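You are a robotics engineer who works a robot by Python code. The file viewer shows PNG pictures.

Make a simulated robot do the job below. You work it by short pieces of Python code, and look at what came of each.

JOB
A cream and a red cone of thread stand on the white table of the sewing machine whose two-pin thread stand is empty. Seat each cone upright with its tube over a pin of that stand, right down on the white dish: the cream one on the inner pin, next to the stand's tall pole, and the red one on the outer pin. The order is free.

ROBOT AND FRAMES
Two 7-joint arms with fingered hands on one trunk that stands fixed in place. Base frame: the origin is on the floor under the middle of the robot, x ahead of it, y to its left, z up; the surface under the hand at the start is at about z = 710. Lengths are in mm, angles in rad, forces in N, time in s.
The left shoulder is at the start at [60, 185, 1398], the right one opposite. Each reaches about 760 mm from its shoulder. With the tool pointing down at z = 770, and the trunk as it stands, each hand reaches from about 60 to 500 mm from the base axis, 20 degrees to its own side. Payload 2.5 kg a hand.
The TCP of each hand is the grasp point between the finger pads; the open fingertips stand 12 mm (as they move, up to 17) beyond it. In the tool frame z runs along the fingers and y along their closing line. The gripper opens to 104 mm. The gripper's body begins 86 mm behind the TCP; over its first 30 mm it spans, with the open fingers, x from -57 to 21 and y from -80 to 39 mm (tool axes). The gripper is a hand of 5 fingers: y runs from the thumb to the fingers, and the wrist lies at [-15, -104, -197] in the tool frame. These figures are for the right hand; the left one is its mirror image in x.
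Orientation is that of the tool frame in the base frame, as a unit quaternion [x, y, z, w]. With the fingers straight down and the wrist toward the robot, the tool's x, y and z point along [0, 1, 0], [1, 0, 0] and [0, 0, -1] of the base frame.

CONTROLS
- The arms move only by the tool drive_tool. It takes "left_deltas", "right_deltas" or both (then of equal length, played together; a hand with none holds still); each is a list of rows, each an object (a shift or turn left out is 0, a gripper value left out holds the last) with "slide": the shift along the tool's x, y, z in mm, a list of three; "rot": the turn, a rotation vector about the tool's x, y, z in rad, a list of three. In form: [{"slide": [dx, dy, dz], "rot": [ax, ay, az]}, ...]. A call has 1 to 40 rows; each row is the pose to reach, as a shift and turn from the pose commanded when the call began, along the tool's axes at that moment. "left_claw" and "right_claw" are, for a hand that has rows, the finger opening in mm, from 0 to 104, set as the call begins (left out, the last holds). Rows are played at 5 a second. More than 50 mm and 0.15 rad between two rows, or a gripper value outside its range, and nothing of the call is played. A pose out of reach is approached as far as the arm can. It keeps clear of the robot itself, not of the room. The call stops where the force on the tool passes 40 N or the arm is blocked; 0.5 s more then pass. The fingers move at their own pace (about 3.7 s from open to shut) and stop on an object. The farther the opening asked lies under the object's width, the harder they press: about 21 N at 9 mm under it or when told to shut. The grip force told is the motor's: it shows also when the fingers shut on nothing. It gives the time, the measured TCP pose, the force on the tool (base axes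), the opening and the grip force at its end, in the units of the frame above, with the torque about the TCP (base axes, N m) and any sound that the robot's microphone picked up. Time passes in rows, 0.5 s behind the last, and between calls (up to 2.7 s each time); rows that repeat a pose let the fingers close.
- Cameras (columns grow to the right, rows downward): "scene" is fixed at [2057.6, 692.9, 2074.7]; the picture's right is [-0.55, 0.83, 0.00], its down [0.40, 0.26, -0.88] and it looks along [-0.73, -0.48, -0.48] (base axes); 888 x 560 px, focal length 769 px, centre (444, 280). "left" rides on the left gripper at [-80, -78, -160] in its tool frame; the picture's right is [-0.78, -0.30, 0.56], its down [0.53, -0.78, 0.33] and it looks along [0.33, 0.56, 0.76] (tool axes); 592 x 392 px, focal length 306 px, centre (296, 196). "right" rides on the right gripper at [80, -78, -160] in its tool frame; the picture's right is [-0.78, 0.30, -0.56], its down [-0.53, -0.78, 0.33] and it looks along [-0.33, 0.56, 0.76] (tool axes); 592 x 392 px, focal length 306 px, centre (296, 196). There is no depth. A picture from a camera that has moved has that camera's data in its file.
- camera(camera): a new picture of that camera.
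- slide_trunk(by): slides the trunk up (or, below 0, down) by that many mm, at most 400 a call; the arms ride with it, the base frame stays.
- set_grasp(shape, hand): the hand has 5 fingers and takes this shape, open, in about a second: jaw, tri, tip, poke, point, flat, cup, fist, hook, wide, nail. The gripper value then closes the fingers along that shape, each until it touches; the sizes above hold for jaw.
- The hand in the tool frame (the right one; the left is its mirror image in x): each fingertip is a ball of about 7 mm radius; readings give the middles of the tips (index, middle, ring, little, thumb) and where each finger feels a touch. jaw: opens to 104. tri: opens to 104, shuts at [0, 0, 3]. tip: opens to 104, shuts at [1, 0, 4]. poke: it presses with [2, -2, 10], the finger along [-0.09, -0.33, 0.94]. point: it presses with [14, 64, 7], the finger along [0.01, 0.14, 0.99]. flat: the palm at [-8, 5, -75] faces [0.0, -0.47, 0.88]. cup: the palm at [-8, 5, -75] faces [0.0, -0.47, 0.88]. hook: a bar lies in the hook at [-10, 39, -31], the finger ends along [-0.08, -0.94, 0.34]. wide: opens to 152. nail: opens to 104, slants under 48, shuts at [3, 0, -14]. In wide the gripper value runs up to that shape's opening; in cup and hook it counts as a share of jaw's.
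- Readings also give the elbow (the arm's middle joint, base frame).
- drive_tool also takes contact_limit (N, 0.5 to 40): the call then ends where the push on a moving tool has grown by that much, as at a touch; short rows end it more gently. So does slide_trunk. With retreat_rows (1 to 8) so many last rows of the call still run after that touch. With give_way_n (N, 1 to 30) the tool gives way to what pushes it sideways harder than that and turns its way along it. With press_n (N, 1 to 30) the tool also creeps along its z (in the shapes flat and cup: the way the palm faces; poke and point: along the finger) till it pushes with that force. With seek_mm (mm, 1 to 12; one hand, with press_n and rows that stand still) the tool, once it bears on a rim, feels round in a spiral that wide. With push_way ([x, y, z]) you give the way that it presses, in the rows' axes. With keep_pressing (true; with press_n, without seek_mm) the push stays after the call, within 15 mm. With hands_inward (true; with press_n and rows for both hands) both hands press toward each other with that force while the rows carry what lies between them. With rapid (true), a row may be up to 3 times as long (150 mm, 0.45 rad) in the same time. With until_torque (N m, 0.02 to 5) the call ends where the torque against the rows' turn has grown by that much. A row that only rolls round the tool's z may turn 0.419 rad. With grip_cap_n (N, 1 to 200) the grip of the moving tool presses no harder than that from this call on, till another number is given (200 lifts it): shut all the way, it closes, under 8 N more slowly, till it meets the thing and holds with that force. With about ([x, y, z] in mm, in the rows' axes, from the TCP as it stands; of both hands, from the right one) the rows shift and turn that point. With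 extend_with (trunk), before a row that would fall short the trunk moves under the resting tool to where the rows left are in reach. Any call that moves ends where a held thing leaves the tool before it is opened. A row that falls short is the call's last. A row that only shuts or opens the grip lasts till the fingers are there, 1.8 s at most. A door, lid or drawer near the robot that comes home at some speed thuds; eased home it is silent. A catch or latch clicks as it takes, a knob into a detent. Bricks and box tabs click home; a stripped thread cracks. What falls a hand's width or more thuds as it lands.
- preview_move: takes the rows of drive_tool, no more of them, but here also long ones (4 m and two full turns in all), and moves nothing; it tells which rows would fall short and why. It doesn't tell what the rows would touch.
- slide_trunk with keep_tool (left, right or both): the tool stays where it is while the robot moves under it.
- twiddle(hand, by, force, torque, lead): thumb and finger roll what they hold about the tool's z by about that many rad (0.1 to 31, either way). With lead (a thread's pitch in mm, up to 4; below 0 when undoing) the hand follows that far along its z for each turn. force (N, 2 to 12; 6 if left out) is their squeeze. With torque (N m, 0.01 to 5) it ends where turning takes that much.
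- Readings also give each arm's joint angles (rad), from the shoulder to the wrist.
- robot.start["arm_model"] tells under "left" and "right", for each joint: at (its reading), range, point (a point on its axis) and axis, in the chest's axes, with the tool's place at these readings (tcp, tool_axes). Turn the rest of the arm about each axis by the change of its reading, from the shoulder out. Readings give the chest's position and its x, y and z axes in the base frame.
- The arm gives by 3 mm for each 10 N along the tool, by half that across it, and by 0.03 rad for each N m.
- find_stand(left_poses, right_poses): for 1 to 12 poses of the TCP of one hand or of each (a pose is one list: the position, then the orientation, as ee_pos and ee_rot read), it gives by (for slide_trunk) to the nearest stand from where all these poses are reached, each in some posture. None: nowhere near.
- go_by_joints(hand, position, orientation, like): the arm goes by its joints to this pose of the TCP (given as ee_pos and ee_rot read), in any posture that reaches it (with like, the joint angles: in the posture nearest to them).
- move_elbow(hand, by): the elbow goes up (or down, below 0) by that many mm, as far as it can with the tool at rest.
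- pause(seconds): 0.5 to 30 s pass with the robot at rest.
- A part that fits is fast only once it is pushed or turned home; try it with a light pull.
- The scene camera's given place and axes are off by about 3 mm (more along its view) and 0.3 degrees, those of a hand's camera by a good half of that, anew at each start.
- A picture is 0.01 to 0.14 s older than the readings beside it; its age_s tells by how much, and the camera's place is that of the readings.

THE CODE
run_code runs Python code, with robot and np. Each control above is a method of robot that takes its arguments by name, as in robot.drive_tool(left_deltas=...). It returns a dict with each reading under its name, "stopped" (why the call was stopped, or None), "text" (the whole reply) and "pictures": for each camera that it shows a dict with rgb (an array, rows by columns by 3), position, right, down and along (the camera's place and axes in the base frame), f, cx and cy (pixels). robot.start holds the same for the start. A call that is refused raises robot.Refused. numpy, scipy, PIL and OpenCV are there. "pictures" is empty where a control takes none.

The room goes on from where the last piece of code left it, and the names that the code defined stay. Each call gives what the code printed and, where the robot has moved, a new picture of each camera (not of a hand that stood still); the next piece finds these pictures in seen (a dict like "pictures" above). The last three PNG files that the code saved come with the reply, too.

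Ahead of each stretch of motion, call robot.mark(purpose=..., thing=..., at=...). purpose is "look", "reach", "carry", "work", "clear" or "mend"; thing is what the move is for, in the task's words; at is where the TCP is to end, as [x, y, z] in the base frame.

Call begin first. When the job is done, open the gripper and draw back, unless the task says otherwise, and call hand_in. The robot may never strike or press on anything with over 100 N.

Request:
begin()

```text
The code runs in /workdir/runs/start0.
time_s: 0.0
left_ee_pos: [550.5, -9.4, 1281.5]
left_ee_rot: [0.707, 0.707, 0.001, 0.0]
left_contact_force: [0.0, 0.2, -0.3]
left_torque: [-0.01, -0.01, -0.01]
left_grip_width: 103.8
left_grasp_force: 0.1
left_shape: jaw
left_fingertips: [[-5.5, 58.8, 3.2], [11.8, 58.5, 3.2], [28.1, 59.7, -0.1], [43.3, 57.0, -18.3], [-0.2, -58.3, 2.3]]
left_joint angles: [1.74, 0.253, -1.518, 1.389, -2.014, 1.422, -1.984]
left_elbow: [320.9, 230.2, 1444.8]
right_ee_pos: [355.3, -395.0, 1316.9]
right_ee_rot: [0.707, 0.707, 0.0, 0.0]
right_contact_force: [-1.0, 0.4, -0.3]
right_torque: [0.03, 0.01, 0.05]
right_grip_width: 103.6
right_grasp_force: 0.1
right_shape: jaw
right_fingertips: [[6.0, 58.3, 2.5], [-10.9, 58.4, 4.0], [-28.6, 59.7, -0.4], [-42.6, 56.6, -18.8], [-0.2, -58.9, 2.0]]
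right_joint angles: [0.103, 1.204, 0.702, 2.016, 1.335, -1.815, 0.201]
right_elbow: [84.6, -443.1, 1316.8]
trunk travel left (down, up): [-793.0, 147.0]
chest position: [-0.6, -1.1, 1398.1]
chest axes: [[1.0, 0.0, 0.0], [0.0, 1.0, 0.0], [0.0, 0.0, 1.0]]
at 0 s; pictures: scene, right, left
```

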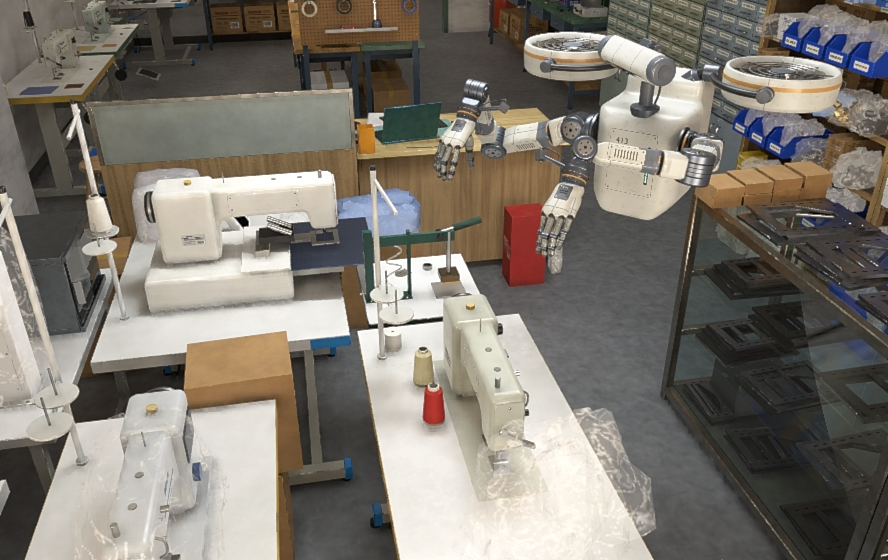

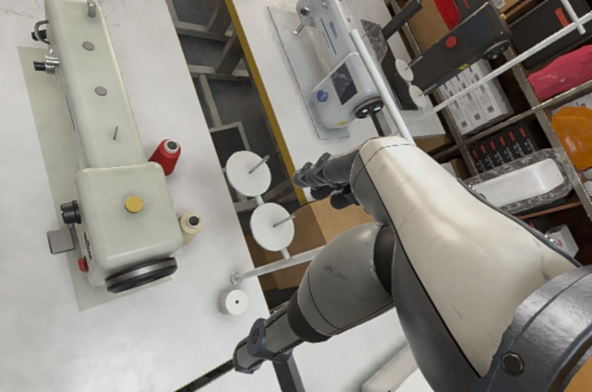

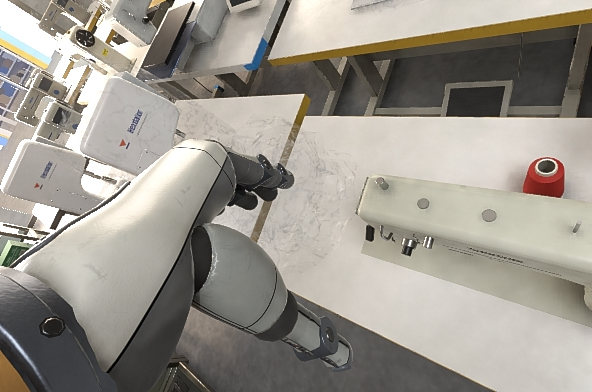

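```python
from PIL import Image
import json
S=robot.start
print(S.keys())
for k,p in S['pictures'].items():
    print(k,{a:(np.round(b,4).tolist() if a!='rgb' else b.shape) for a,b in p.items()})
print(json.dumps(S['arm_model']))
def crop(p,box,s,name):
    im=Image.fromarray(p['rgb']).crop(box); im=im.resize((im.width*s,im.height*s),Image.BICUBIC); im.save(name)
P0=S['pictures']
crop(P0['scene'],(340,150,560,450),4,'a.png')
crop(P0['right'],(130,120,330,330),5,'b.png')
crop(P0['left'],(472,130,592,250),6,'c.png')
```

```text
dict_keys(['stopped', 'text', 'time_s', 'left_ee_pos', 'left_ee_rot', 'left_contact_force', 'left_torque', 'left_grip_width', 'left_grasp_force', 'left_shape', 'left_fingertips', 'left_joint angles', 'left_elbow', 'right_ee_pos', 'right_ee_rot', 'right_contact_force', 'right_torque', 'right_grip_width', 'right_grasp_force', 'right_shape', 'right_fingertips', 'right_joint angles', 'right_elbow', 'trunk travel left (down, up)', 'chest position', 'chest axes', 'pictures', 'arm_model'])
scene {'position': [2057.6, 692.9, 2074.7], 'right': [-0.5502, 0.835, 0.0], 'down': [0.4016, 0.2646, -0.8768], 'along': [-0.7321, -0.4824, -0.4809], 'f': 769.3, 'cx': 444.0, 'cy': 280.0, 'age_s': 0.127, 'rgb': (560, 888, 3)}
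right {'position': [277.4, -315.4, 1476.5], 'right': [0.2955, -0.7755, 0.5579], 'down': [-0.7766, -0.5351, -0.3323], 'along': [0.5563, -0.3351, -0.7604], 'f': 305.9, 'cx': 296.0, 'cy': 196.0, 'age_s': 0.119, 'rgb': (392, 592, 3)}
left {'position': [474.0, -88.7, 1440.7], 'right': [-0.2956, -0.7767, -0.5561], 'down': [-0.7774, 0.5339, -0.3326], 'along': [0.5553, 0.334, -0.7617], 'f': 305.9, 'cx': 296.0, 'cy': 196.0, 'age_s': 0.137, 'rgb': (392, 592, 3)}
{"left": {"at": [1.73957, 0.25342, -1.51844, 1.38876, -2.01446, 1.42262, -1.98496], "range": [[-1.15192, 2.96706], [-0.40143, 2.56563], [-2.56563, 2.56563], [0.03491, 2.51327], [-2.86234, 2.86234], [-2.00713, 2.00713], [-3.00197, 3.00197]], "point": [[60.0, 126.2, 0.0], [60.0, 185.0, 0.0], [137.3, 205.3, 13.2], [322.4, 233.4, 45.8], [374.2, 166.5, 58.7], [446.1, 6.4, 80.2], [479.2, 6.4, 36.3]], "axis": [[0.0, -1.0, 0.0], [-0.1679, 0.0, 0.9858], [-0.9543, -0.2508, -0.1626], [0.1806, -0.0506, -0.9822], [-0.4069, 0.9054, -0.1215], [0.7312, 0.4025, 0.5508], [-0.6016, -0.0002, 0.7988]], "slides": [false, false, false, false, false, false, false], "tcp": [550.5, -8.6, -117.1], "tool_axes": [[-0.0002, 1.0, 0.0001], [1.0, 0.0002, -0.0003], [-0.0003, 0.0001, -1.0]]}, "right": {"at": [0.1035, 1.20358, 0.70127, 2.01603, 1.33605, -1.81532, 0.20019], "range": [[-1.15192, 2.96706], [-0.40143, 2.56563], [-2.56563, 2.56563], [0.03491, 2.51327], [-2.86234, 2.86234], [-2.00713, 2.00713], [-3.00197, 3.00197]], "point": [[60.0, -126.2, 0.0], [60.0, -185.0, 0.0], [63.0, -260.6, -28.9], [83.9, -441.6, -82.9], [141.7, -444.4, -19.8], [250.2, -410.3, 115.6], [283.3, -410.4, 71.6]], "axis": [[0.0, -1.0, 0.0], [-0.9947, 0.0, -0.1033], [0.0371, -0.9333, -0.3571], [-0.7153, -0.2743, 0.6427], [0.6138, 0.1929, 0.7655], [0.1584, -0.9801, 0.1199], [0.6018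, -0.0004, -0.7987]], "slides": [false, false, false, false, false, false, false], "tcp": [354.7, -395.4, -81.7], "tool_axes": [[0.0003, 1.0, -0.0003], [1.0, -0.0003, -0.0001], [-0.0001, -0.0003, -1.0]]}}
at 0 s; pictures: a.png, b.png, c.png
```

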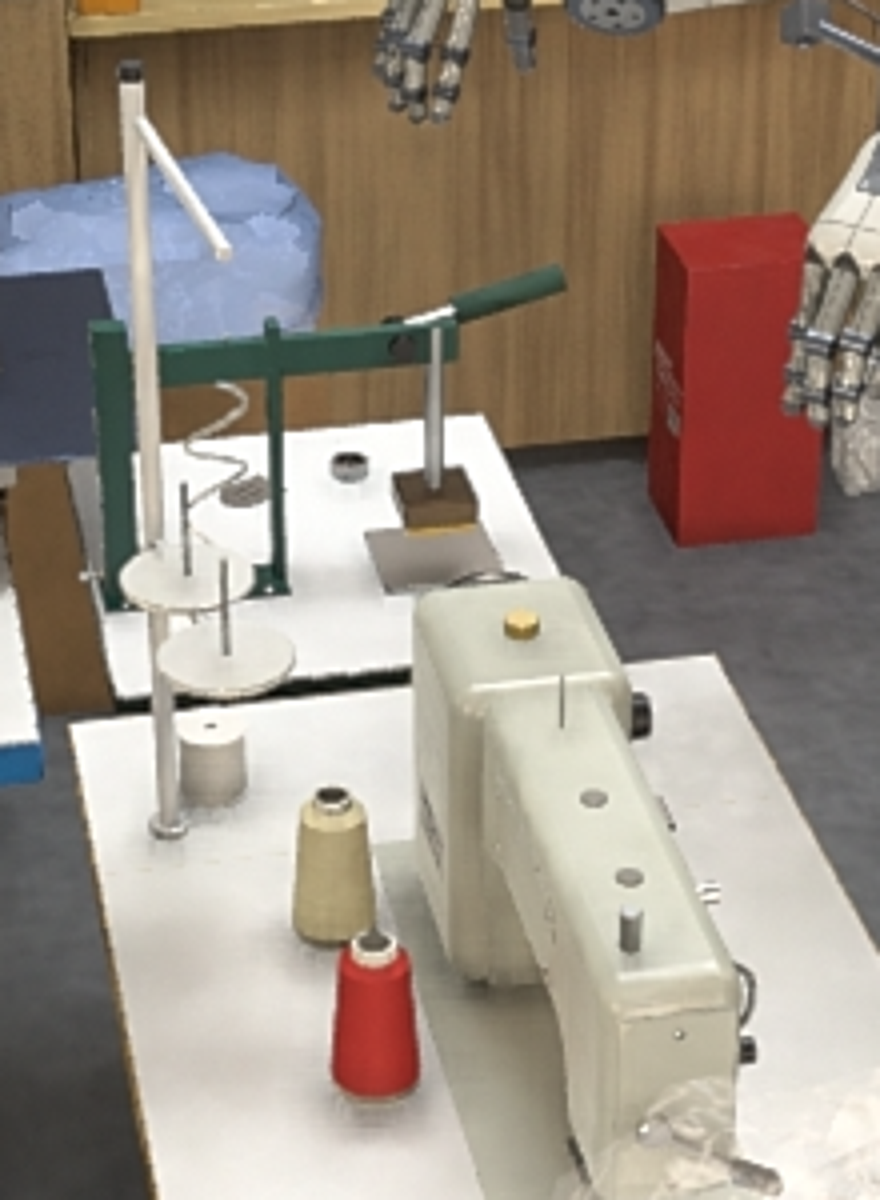

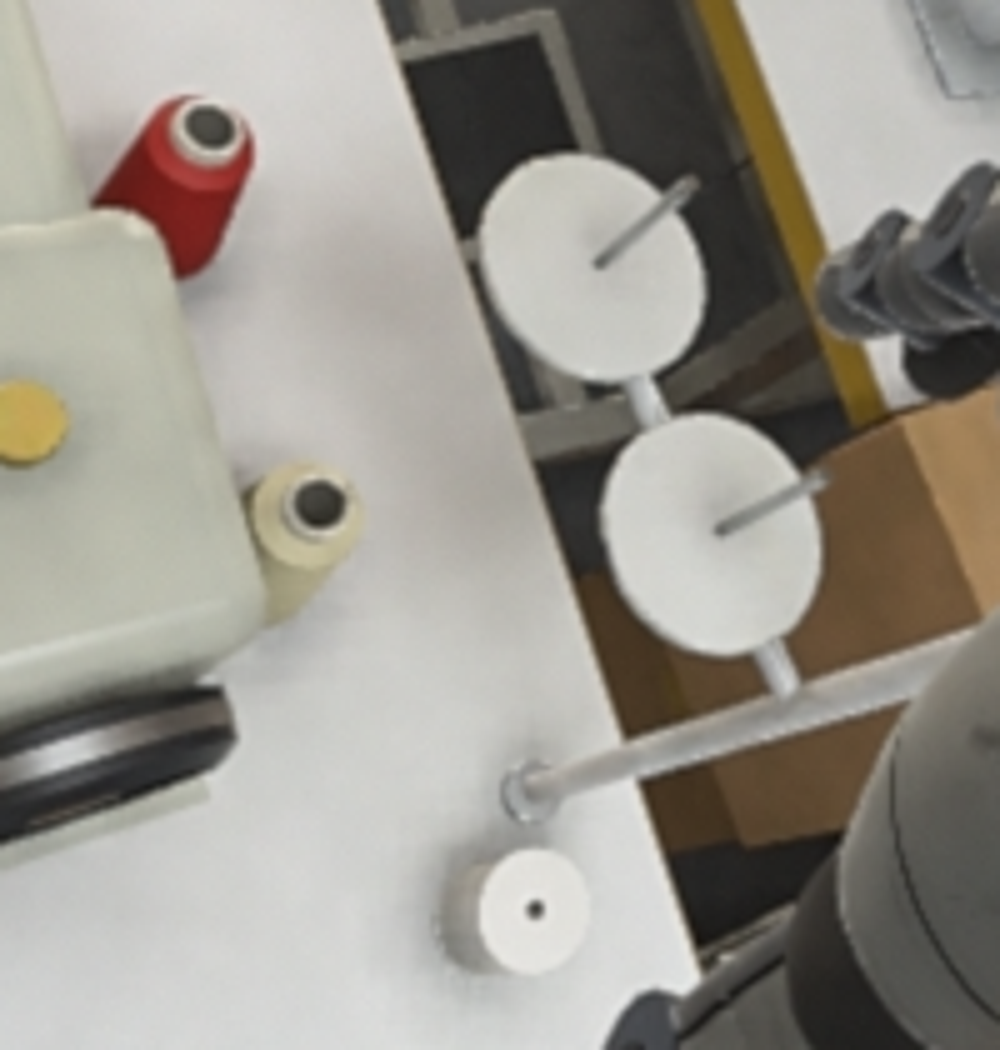

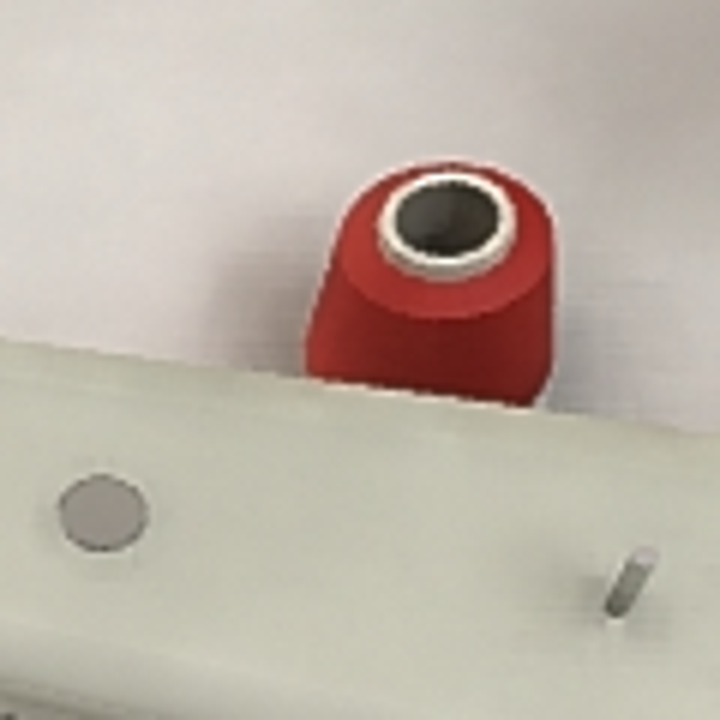

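```python
def ray(p,u,v):
    d=np.array(p['along'])+np.array(p['right'])*(u-p['cx'])/p['f']+np.array(p['down'])*(v-p['cy'])/p['f']
    return np.array(p['position'],float),d/np.linalg.norm(d)
def tri(*obs):
    A=np.zeros((3,3));b=np.zeros(3);R=[ray(*o) for o in obs]
    for o,d in R:
        M=np.eye(3)-np.outer(d,d);A+=M;b+=M@o
    X=np.linalg.solve(A,b)
    return np.round(X,1),[round(float(np.linalg.norm(np.cross(X-o,d))),1) for o,d in R]
def proj(p,X):
    d=np.array(X,float)-np.array(p['position']);z=d@np.array(p['along'])
    return np.stack([p['cx']+p['f']*(d@np.array(p['right']))/z,p['cy']+p['f']*(d@np.array(p['down']))/z],-1)
def onz(p,u,v,z):
    o,d=ray(p,u,v);return np.round(o+d*(z-o[2])/d[2],1)
sc=lambda u,v:(P0['scene'],340+u/4,150+v/4)
rc=lambda u,v:(P0['right'],130+u/5,120+v/5)
lc=lambda u,v:(P0['left'],472+u/6,130+v/6)
print('red top',tri(sc(374,942),rc(211,127),lc(447,218)), tri(rc(211,127),lc(447,218)))
print('cream top',tri(sc(332,796),rc(319,502)))
print('outer base',tri(sc(226,655),rc(599,264)))
print('outer top',tri(sc(223,559),rc(694,183)))
print('inner base',tri(sc(188,574),rc(720,530)))
print('inner top',tri(sc(184,483),rc(826,479)))
print('pole base',tri(sc(168,826),rc(530,792)))
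print('white spool top',tri(sc(211,726),rc(535,909)))
print('gold',tri(sc(521,619),rc(24,420)))
print('machine pin top',tri(sc(562,677),lc(644,556),(P0['right'],117,126)))
print('machine pin base',tri(sc(562,728),lc(616,614)))
print('circle',tri(sc(594,798),lc(103,513),(P0['right'],100.5,91)))
for n,o in dict(redbase=sc(376,1103),creambase=sc(333,950),tabcorner=sc(70,725),tabcorner2=sc(716,656)).items(): print(n,onz(*o,710))
crop(P0['right'],(0,0,592,392),2,'a.png')
crop(P0['scene'],(400,330,460,440),10,'b.png')
crop(P0['scene'],(400,20,888,300),3,'c.png')
```

```text
red top (array([ 670.6, -265.5,  828.7]), [9.3, 3.1, 6.7]) (array([ 672.7, -269.8,  829. ]), [2.3, 2.3])
cream top (array([ 538.4, -388.7,  826.2]), [6.6, 6.6])
outer base (array([ 620.2, -417.3,  978.6]), [6.2, 6.2])
outer top (array([ 619.4, -417.7, 1054.5]), [6.5, 6.5])
inner base (array([ 546.6, -505.9,  980.7]), [6.9, 6.9])
inner top (array([ 545.5, -506.5, 1054.5]), [6.7, 6.7])
pole base (array([ 504.4, -569.2,  713.3]), [6.5, 6.5])
white spool top (array([ 440. , -574.3,  770.1]), [7.4, 7.4])
gold (array([ 455.9, -281.3,  968.4]), [6.5, 6.5])
machine pin top (array([ 543.8, -198.1,  995.4]), [9.0, 6.6, 2.6])
machine pin base (array([ 542.9, -196.1,  955.7]), [7.9, 7.9])
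circle (array([ 606.5, -134.9,  956.1]), [8.6, 7.0, 1.8])
redbase [ 689.  -241.7  710. ]
creambase [ 562.4 -365.4  710. ]
tabcorner [ 429.3 -720.8  710. ]
tabcorner2 [  40.7 -329.5  710. ]
at 0 s; pictures: a.png, b.png, c.png
```

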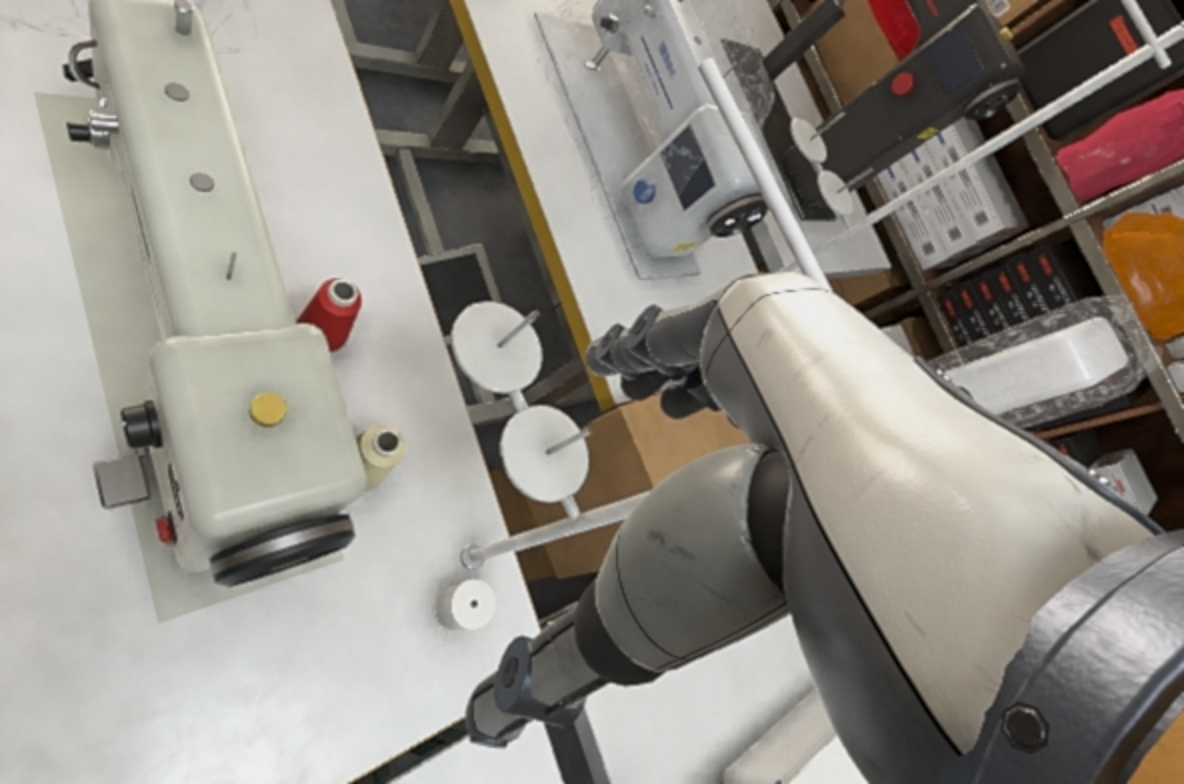

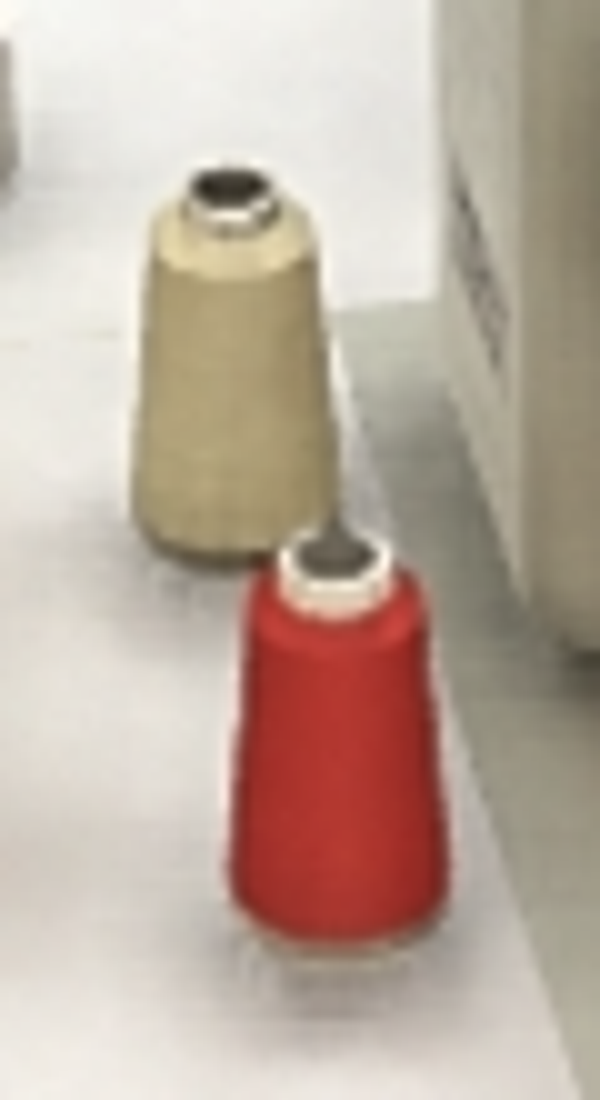

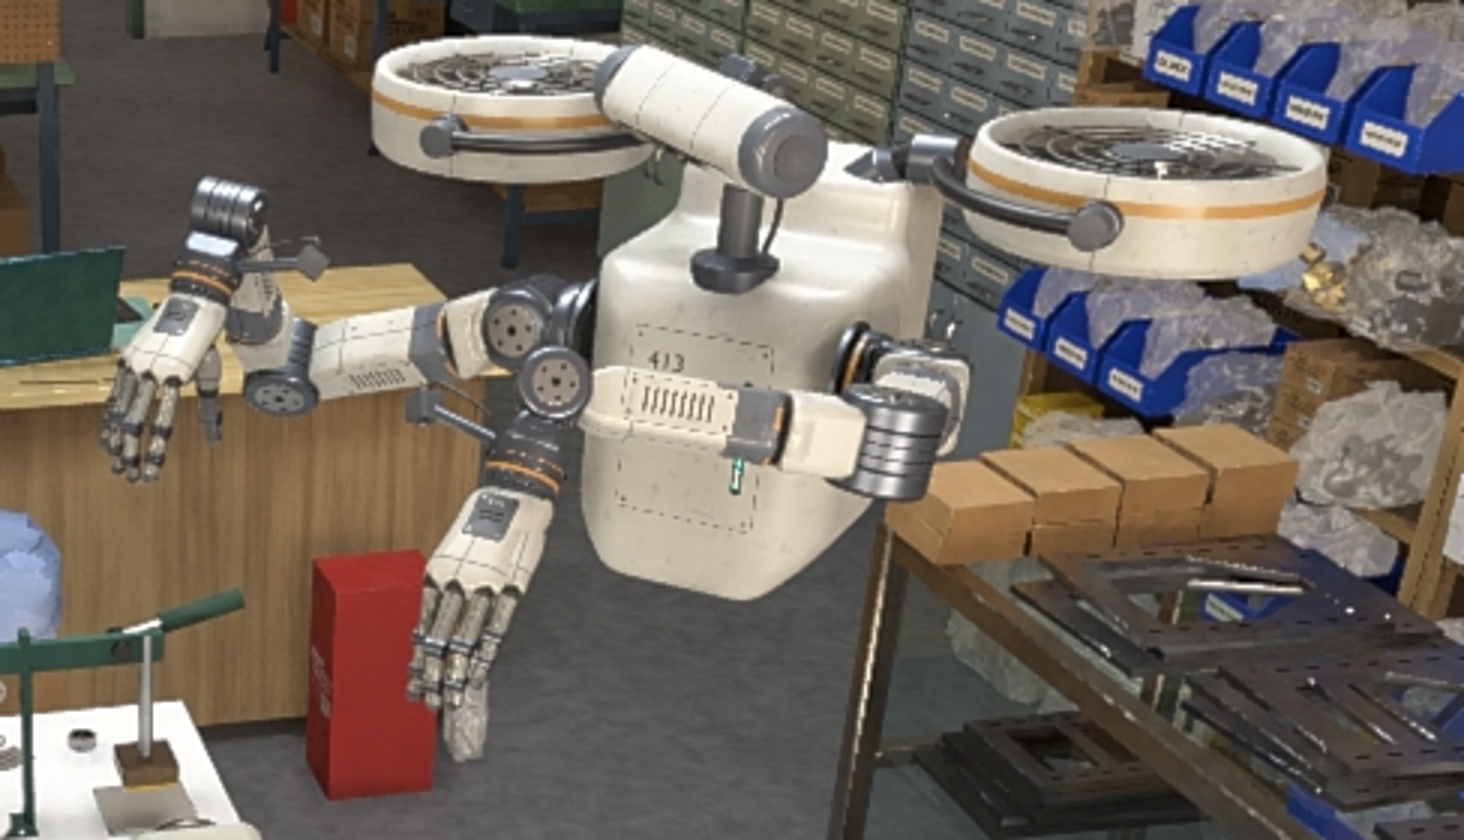

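```python
def avg(cam,n=6):
    ps=[robot.camera(camera=cam)['pictures'][cam] for i in range(n)]
    p=dict(ps[-1]);p['rgb']=np.mean([q['rgb'].astype(float) for q in ps],0).round().astype(np.uint8)
    print(cam,[q['position'] for q in ps][:3],p['along'])
    return p
P1={c:avg(c,4) for c in ['scene','right','left']}
crop(P1['right'],(20,90,220,320),5,'a.png')
crop(P1['scene'],(425,280,545,440),7,'b.png')
crop(P1['scene'],(425,65,625,265),6,'c.png')
```

```text
scene [array([2057.6,  692.9, 2074.7]), array([2057.6,  692.9, 2074.7]), array([2057.6,  692.9, 2074.7])] [-0.7321 -0.4824 -0.4809]
right [array([ 277.4, -315.4, 1476.5]), array([ 277.4, -315.4, 1476.5]), array([ 277.4, -315.4, 1476.5])] [ 0.5563 -0.3351 -0.7604]
left [array([ 474. ,  -88.7, 1440.7]), array([ 474. ,  -88.7, 1440.7]), array([ 474. ,  -88.7, 1440.7])] [ 0.5553  0.334  -0.7617]
at 0 s; pictures: a.png, b.png, c.png
```

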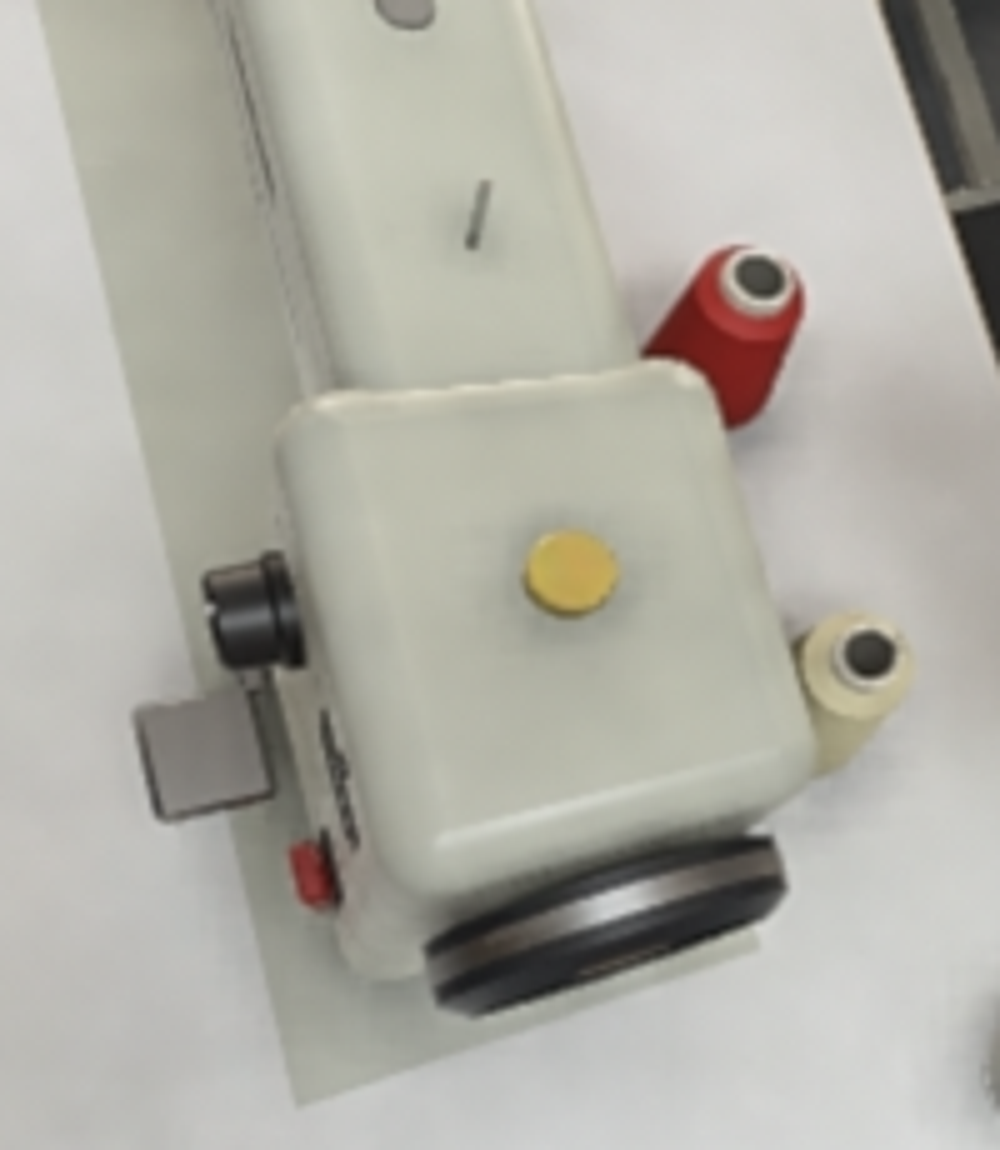

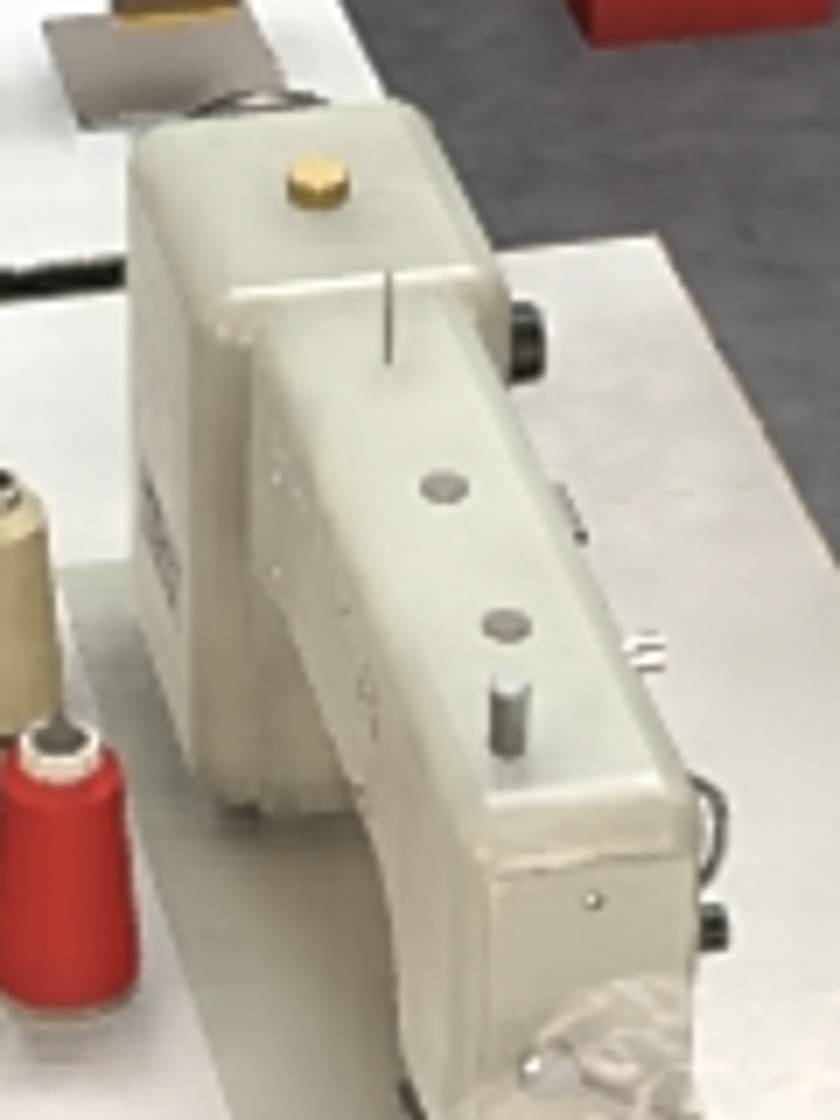

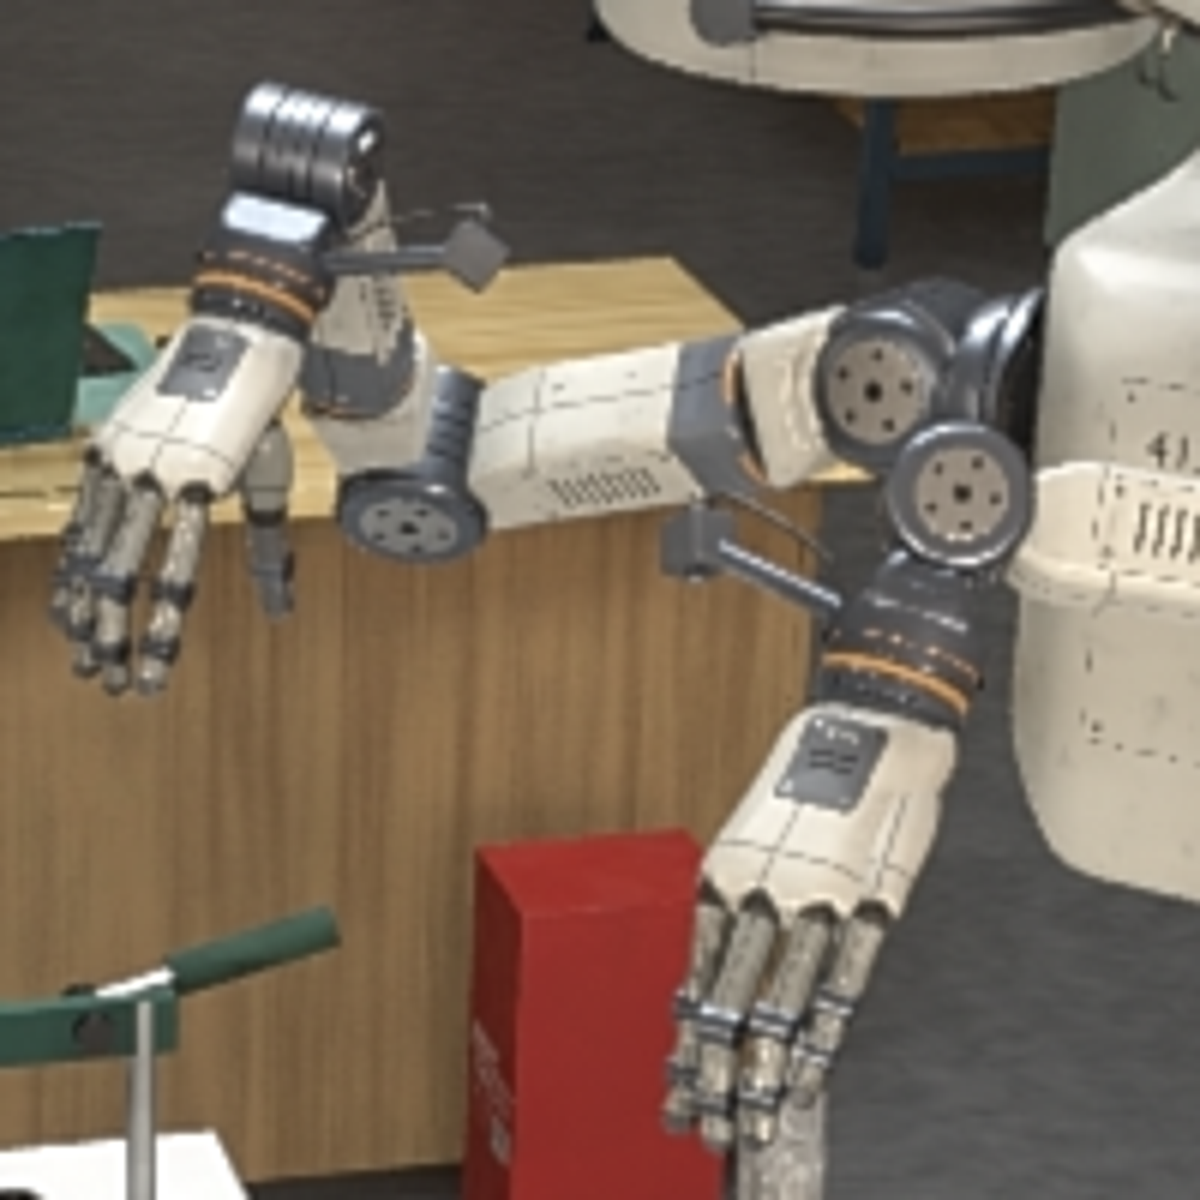

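```python
from scipy.spatial.transform import Rotation as Rot
from scipy.optimize import least_squares
from PIL import ImageDraw
def adj(p,x):
    q=dict(p);R=Rot.from_rotvec(x[3:]).as_matrix()
    q['position']=np.array(p['position'])+x[:3]
    for k in['right','down','along']:q[k]=R@np.array(p[k])
    return q
s_=lambda u,v:('scene',340+u/4,150+v/4); r_=lambda u,v:('right',130+u/5,120+v/5); l_=lambda u,v:('left',472+u/6,130+v/6)
r2=lambda u,v:('right',20+u/5,90+v/5); s2=lambda u,v:('scene',425+u/7,280+v/7); s3=lambda u,v:('scene',425+u/6,65+v/6)
OBS=dict(red=[('scene',433.5,385.6),r_(211,127),l_(447,218)],cream=[('scene',423.1,348.7),r_(319,502)],
 ob=[s_(226,655),r_(599,264)],ot=[s_(223,559),r_(694,183)],ib=[s_(188,574),r_(720,530)],it=[s_(184,483),r_(826,479)],
 pole=[s_(168,826),r_(530,792)],spool=[s_(211,726),r_(535,909)],gold=[s2(318,173),r2(573,568)],
 mpt=[s2(388,270),l_(644,556),r2(486,182)],mpb=[s2(388,364),l_(616,612),r2(472,245)],c1=[s2(443,487),l_(103,513),r2(405,5)],
 c2=[s2(506,625),('right',88.2,45.8),('left',423.2,204)])
KN=[]
for h,l in [('right',{0:s3(151,677),1:s3(117,679),2:s3(85,661),4:s3(278,600)}),('left',{0:s3(680,1112),1:s3(717,1132),2:s3(757,1128)})]:
    R=Rot.from_quat(S[h+'_ee_rot']).as_matrix()
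    for i,o in l.items(): KN.append((np.array(S[h+'_ee_pos'])+R@np.array(S[h+'_fingertips'][i]),o))
names=list(OBS);cams=['scene','right','left']
X0=np.concatenate([np.zeros(18)]+[tri(*[(P0[c],u,v) for c,u,v in OBS[n]])[0] for n in names])
def res(x):
    C={c:adj(P0[c],x[6*i:6*i+6]) for i,c in enumerate(cams)};r=[]
    for i,k in enumerate([1,.55,.55]): r+=list(x[6*i:6*i+3]/(3*k))+list(x[6*i+3:6*i+6]/(.0045*k))
    for j,n in enumerate(names):
        for c,u,v in OBS[n]: r+=list((proj(C[c],x[18+3*j:21+3*j])-[u,v])/.35)
    for X,(c,u,v) in KN: r+=list((proj(C[c],X)-[u,v])/.8)
    return np.array(r)
so=least_squares(res,X0);print(np.round(so.x[:18],4),so.cost)
C={c:adj(P1[c],so.x[6*i:6*i+6]) for i,c in enumerate(cams)}
PT={n:so.x[18+3*j:21+3*j] for j,n in enumerate(names)}
ea=(PT['ob']-PT['ib']+PT['ot']-PT['it']);ea[2]=0;ea/=np.linalg.norm(ea);print('stand dir',ea)
e2=PT['c2']-PT['gold'];print('machine dir',e2/np.linalg.norm(e2))
print('table edge',onz(C['right'],*r_(378,0)[1:],710),onz(C['right'],*r_(697,975)[1:],710))
print('bed',onz(C['right'],*r2(298,1107)[1:],710),onz(C['right'],18,46.5,710),onz(C['right'],*r2(761,947)[1:],710))
for n in names: print(n,np.round(PT[n],1))
print(np.round(so.fun[-14:],1))
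```

```text
[ 9.1140e-01 -2.4580e-01  5.6580e-01 -2.0000e-03  6.0000e-04  6.7000e-03
  1.3675e+00 -4.5440e-01 -9.8020e-01 -1.2000e-03 -1.2000e-03 -1.8000e-03
 -9.5900e-01  2.4570e-01 -9.3100e-02  9.0000e-04  1.4000e-03  3.0000e-04] 7.1480804873987935
stand dir [0.63430658 0.7730816  0.        ]
machine dir [ 0.70472539  0.70782984 -0.04836365]
table edge [ 881.6 -293.3  710. ] [ 465.6 -705.7  710. ]
bed [ 312.2 -309.9  710. ] [742.8 119.7 710. ] [ 439.5 -435.9  710. ]
red [ 672.8 -270.5  828.3]
cream [ 542.5 -396.   828.7]
ob [ 625.1 -424.6  979.2]
ot [ 624.8 -425.  1054.9]
ib [ 551.8 -514.1  980.6]
it [ 551.  -514.8 1054.1]
pole [ 509.2 -577.7  713.4]
spool [ 444.7 -583.   770.1]
gold [ 460.1 -288.   971.7]
mpt [ 545.  -203.2  997.2]
mpb [ 544.7 -203.3  955.6]
c1 [ 608.1 -140.   957.5]
c2 [671.2 -75.9 957.2]
[-0.3  0.7  0.3 -0.6 -0.1 -0.2 -0.6  0.3 -0.2  0.9  0.5 -1.1 -0.1  0.6]
at 0 s; pictures: none, as the robot has not moved
```

```python
q2=np.sqrt(.5)
def W(a,b,z): return np.array([(a+b)*q2,(a-b)*q2,z])
def AB(X): X=np.asarray(X,float);return np.stack([(X[...,0]+X[...,1])*q2,(X[...,0]-X[...,1])*q2,X[...,2]],-1)
def box(a0,a1,b0,b1,z0,z1):
    c=[(a0,b0),(a1,b0),(a1,b1),(a0,b1),(a0,b0)]
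    return [[W(a,b,z) for a,b in c] for z in(z0,z1)]+[[W(a,b,z0),W(a,b,z1)] for a,b in c[:4]]
def circ(c,r,u=(1,0,0),v=(0,1,0)): return [np.array(c)+r*(np.cos(t)*np.array(u)+np.sin(t)*np.array(v)) for t in np.linspace(0,2*np.pi,41)]
def over(p,lines,bx,s,name,col=(0,255,255)):
    im=Image.fromarray(p['rgb']).crop(bx); im=im.resize((im.width*s,im.height*s),Image.BICUBIC);d=ImageDraw.Draw(im)
    for L in lines:
        uv=(proj(p,np.array(L))-bx[:2])*s;d.line([tuple(x) for x in uv],fill=col,width=1)
    im.save(name)
def near_vert(p,u,v,xy):
    o,d=ray(p,u,v);t=((np.array(xy)-o[:2])@d[:2])/(d[:2]@d[:2]);return o+t*d
print('pole top',near_vert(C['scene'],*s_(131,64)[1:],PT['pole'][:2]))
br=near_vert(C['scene'],*s_(137,114)[1:],PT['pole'][:2]);print('bar root',br)
be=tri((C['scene'],*s_(224,252)[1:]),(C['right'],354,31));print('bar end',be,AB(be[0]), onz(C['scene'],*s_(224,252)[1:],br[2]))
def cone(x,y,z0): return [circ((x,y,z0+h),r) for h,r in[(0,21),(12,31),(103,24),(117,14.5)]]
L=box(53,190,463,595,710,959)+box(190,480,483,575,880,957)+[circ(W(a,529,885),50,W(0,1,0),(0,0,1)) for a in(20,45)]
L+=cone(*PT['red'][:2],711)+cone(*PT['cream'][:2],711)+[circ(PT[n],50) for n in('ob','ib')]+[[br,be[0]],circ(PT['spool'],27)]
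over(C['right'],L,(20,0,400,340),3,'a.png');over(C['scene'],L,(350,270,550,470),6,'b.png');over(C['left'],L,(342,120,592,300),4,'c.png')
```

```text
pole top [ 509.7121142  -578.25658153 1340.98285468]
bar root [ 508.15270636 -576.35293111 1304.58270629]
bar end (array([ 658.6, -388.3, 1301.4]), [0.5, 0.5]) [ 191.13096295  740.27008922 1301.4       ] [ 663.9 -384.6 1304.6]
at 0 s; pictures: a.png, b.png, c.png
```

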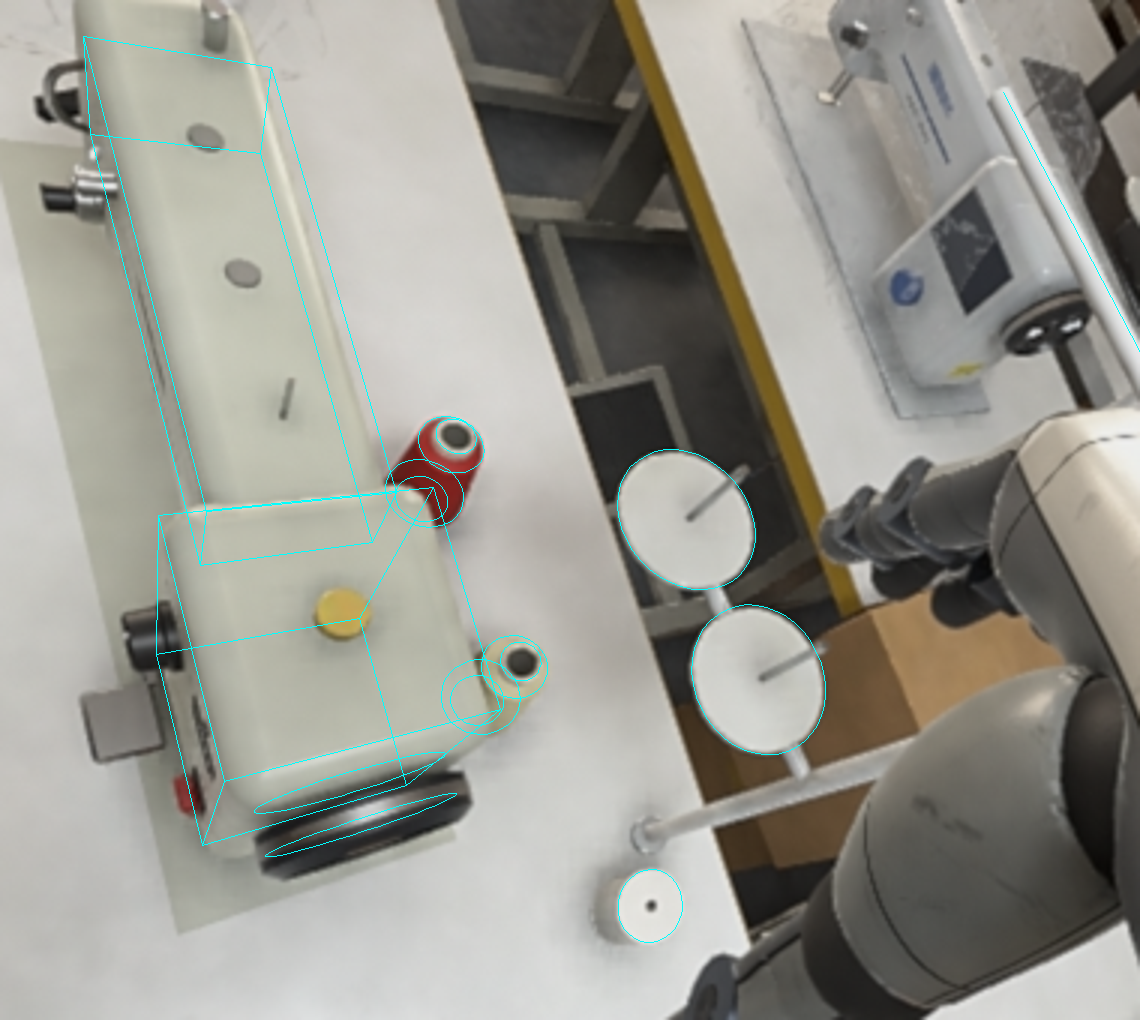

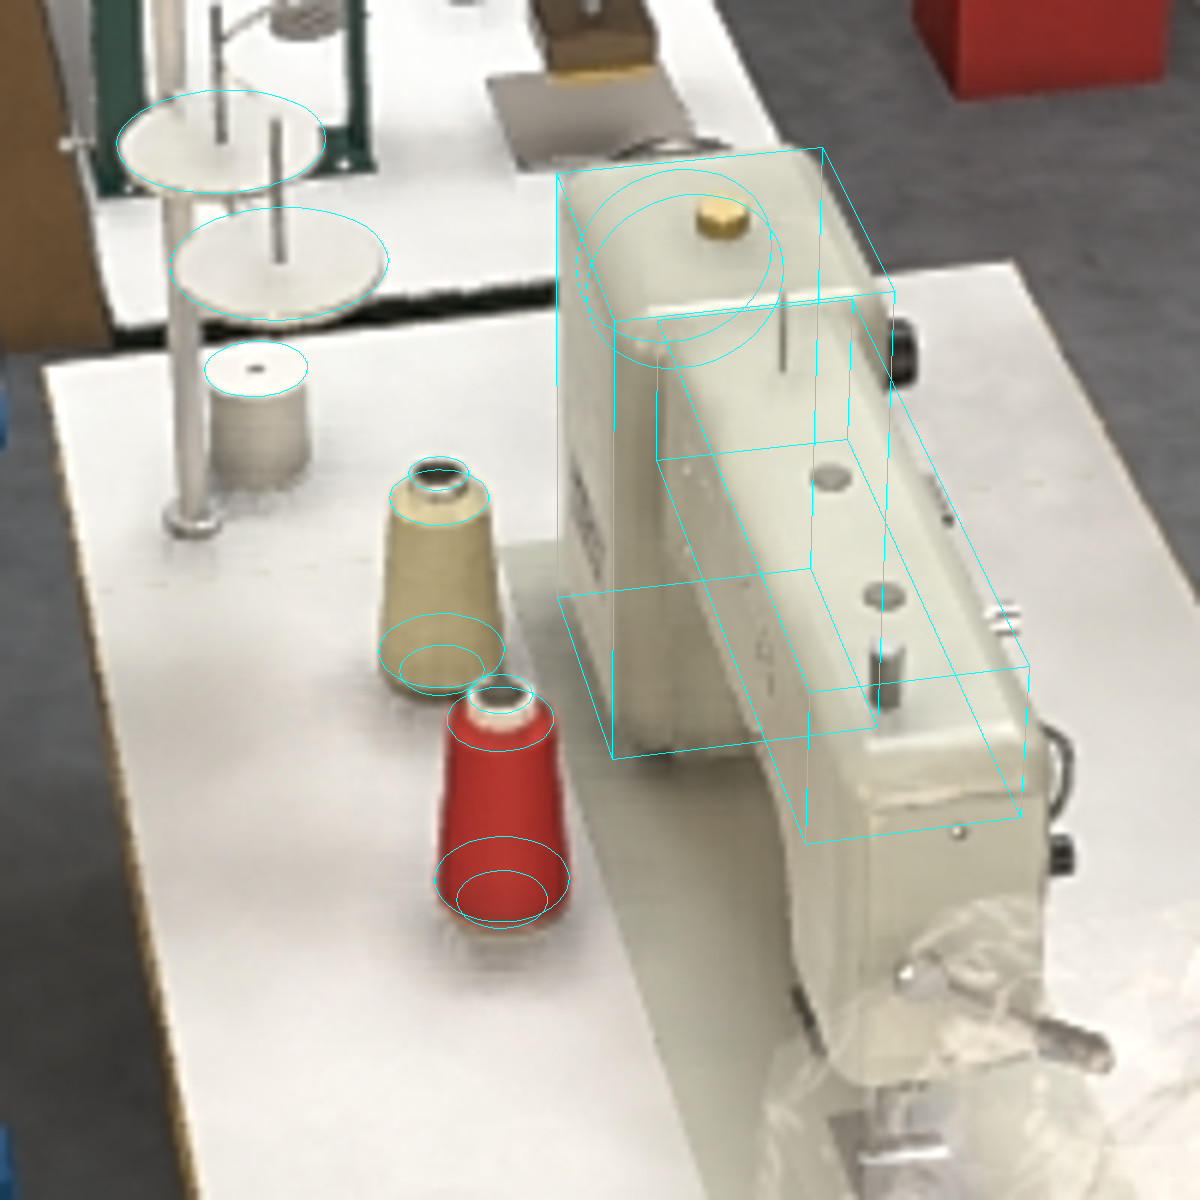

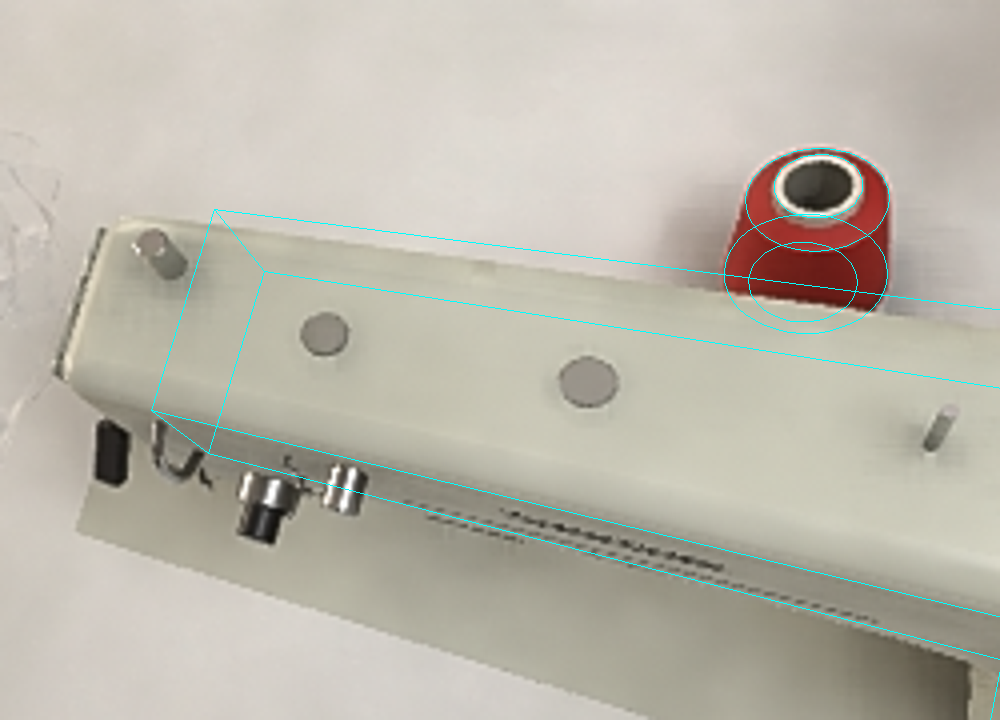

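```python
AM=S['arm_model']
def rodr(ax,t):
    K=np.array([[0,-ax[2],ax[1]],[ax[2],0,-ax[0]],[-ax[1],ax[0],0]]);return np.eye(3)+np.sin(t)*K+(1-np.cos(t))*K@K
AMn={h:dict(at=np.array(AM[h]['at']),pt=np.array(AM[h]['point']),ax=np.array([np.array(a)/np.linalg.norm(a) for a in AM[h]['axis']]),tcp=np.array(AM[h]['tcp']),R=Rot.from_matrix(np.array(AM[h]['tool_axes']).T).as_matrix()) for h in AM}
def fk(q,cz,h='right'):
    m=AMn[h];R=np.eye(3);t=np.array([0,0,cz],float);P=[];A=[];Rs=[]
    for i in range(7):
        p=R@m['pt'][i]+t;a=R@m['ax'][i];P.append(p);A.append(a)
        D=rodr(a,q[i]-m['at'][i]);R=D@R;t=D@(t-p)+p;Rs.append(R)
    return R@m['tcp']+t,R@m['R'],np.array(P),np.array(A)
def seg(p,q,r0,r1,n): return [np.r_[np.array(p)*(1-t)+np.array(q)*t,r0*(1-t)+r1*t] for t in np.linspace(0,1,n)]
def handS(w):
    o=w/2+7;k=(104-w)/104
    body=seg((-15,-82,-168),(-15,-62,-141),33,34,3)
    for x in(3,-16,-36): body+=seg((x*.8-3,-45,-118),(x,5,-72),20,18,4)
    body+=seg((15,-70,-152),(80,-80,-163),7,7,5)+[np.r_[82,-81,-165,19]]
    body+=seg((2,-45,-100),(2,-48+10*k,-65),19,15,3)
    f=seg((1,-50+14*k,-50),(0,-o,2),11,8,5)
    for x,xt,zt in[(12,6,3),(-8,-11,4),(-28,-28,0),(-47,-43,-17)]:
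        m=(x,48-14*k,-40+zt*.5);f+=seg((x,14,-68),m,10,10,3)+seg(m,(xt,o,zt),10,8,4)[1:]
    return np.array(body),np.array(f)
def armS(P,A):
    s=seg(P[1],P[3],46,40,7)[:-1]+seg(P[3]-A[3]*18,P[3]+A[3]*18,40,40,2)+seg(P[4],P[5]-(P[5]-P[4])*.25,42,30,6)+seg(P[5]-A[5]*12,P[5]+A[5]*12,33,33,2)
    return np.array(s)
def tf(s,p,R): return np.c_[s[:,:3]@R.T+p,s[:,3]]
def overS(p,SS,bx,s,name):
    over(p,[circ(x[:3],x[3],p['right'],p['down']) for x in SS],bx,s,name)
SS=[]
for h in('right','left'):
    p,R,P,A=fk(S[h+'_joint angles'],1398.1,h);hs=np.vstack(handS(104))
    if h=='left':hs[:,0]*=-1
    SS+=list(tf(hs,p,R))+list(armS(P,A))
overS(C['scene'],SS,(425,65,735,265),5,'a.png')
p,R,P,A=fk(S['right_joint angles'],1398.1)
overS(C['right'],tf(handS(104)[1],p,R),(0,0,592,392),2,'b.png')
for e in(0.035,.2,.4,.6,.8):
    q=np.array(S['right_joint angles']);q[3]=e;_,_,P,_=fk(q,0);print(e,np.linalg.norm(P[5]-P[1]))
```

```text
0.035 530.6705568172575
0.2 531.3934983717083
0.4 527.42666036898
0.6 518.1918312756202
0.8 503.7813855901855
at 0 s; pictures: a.png, b.png
```

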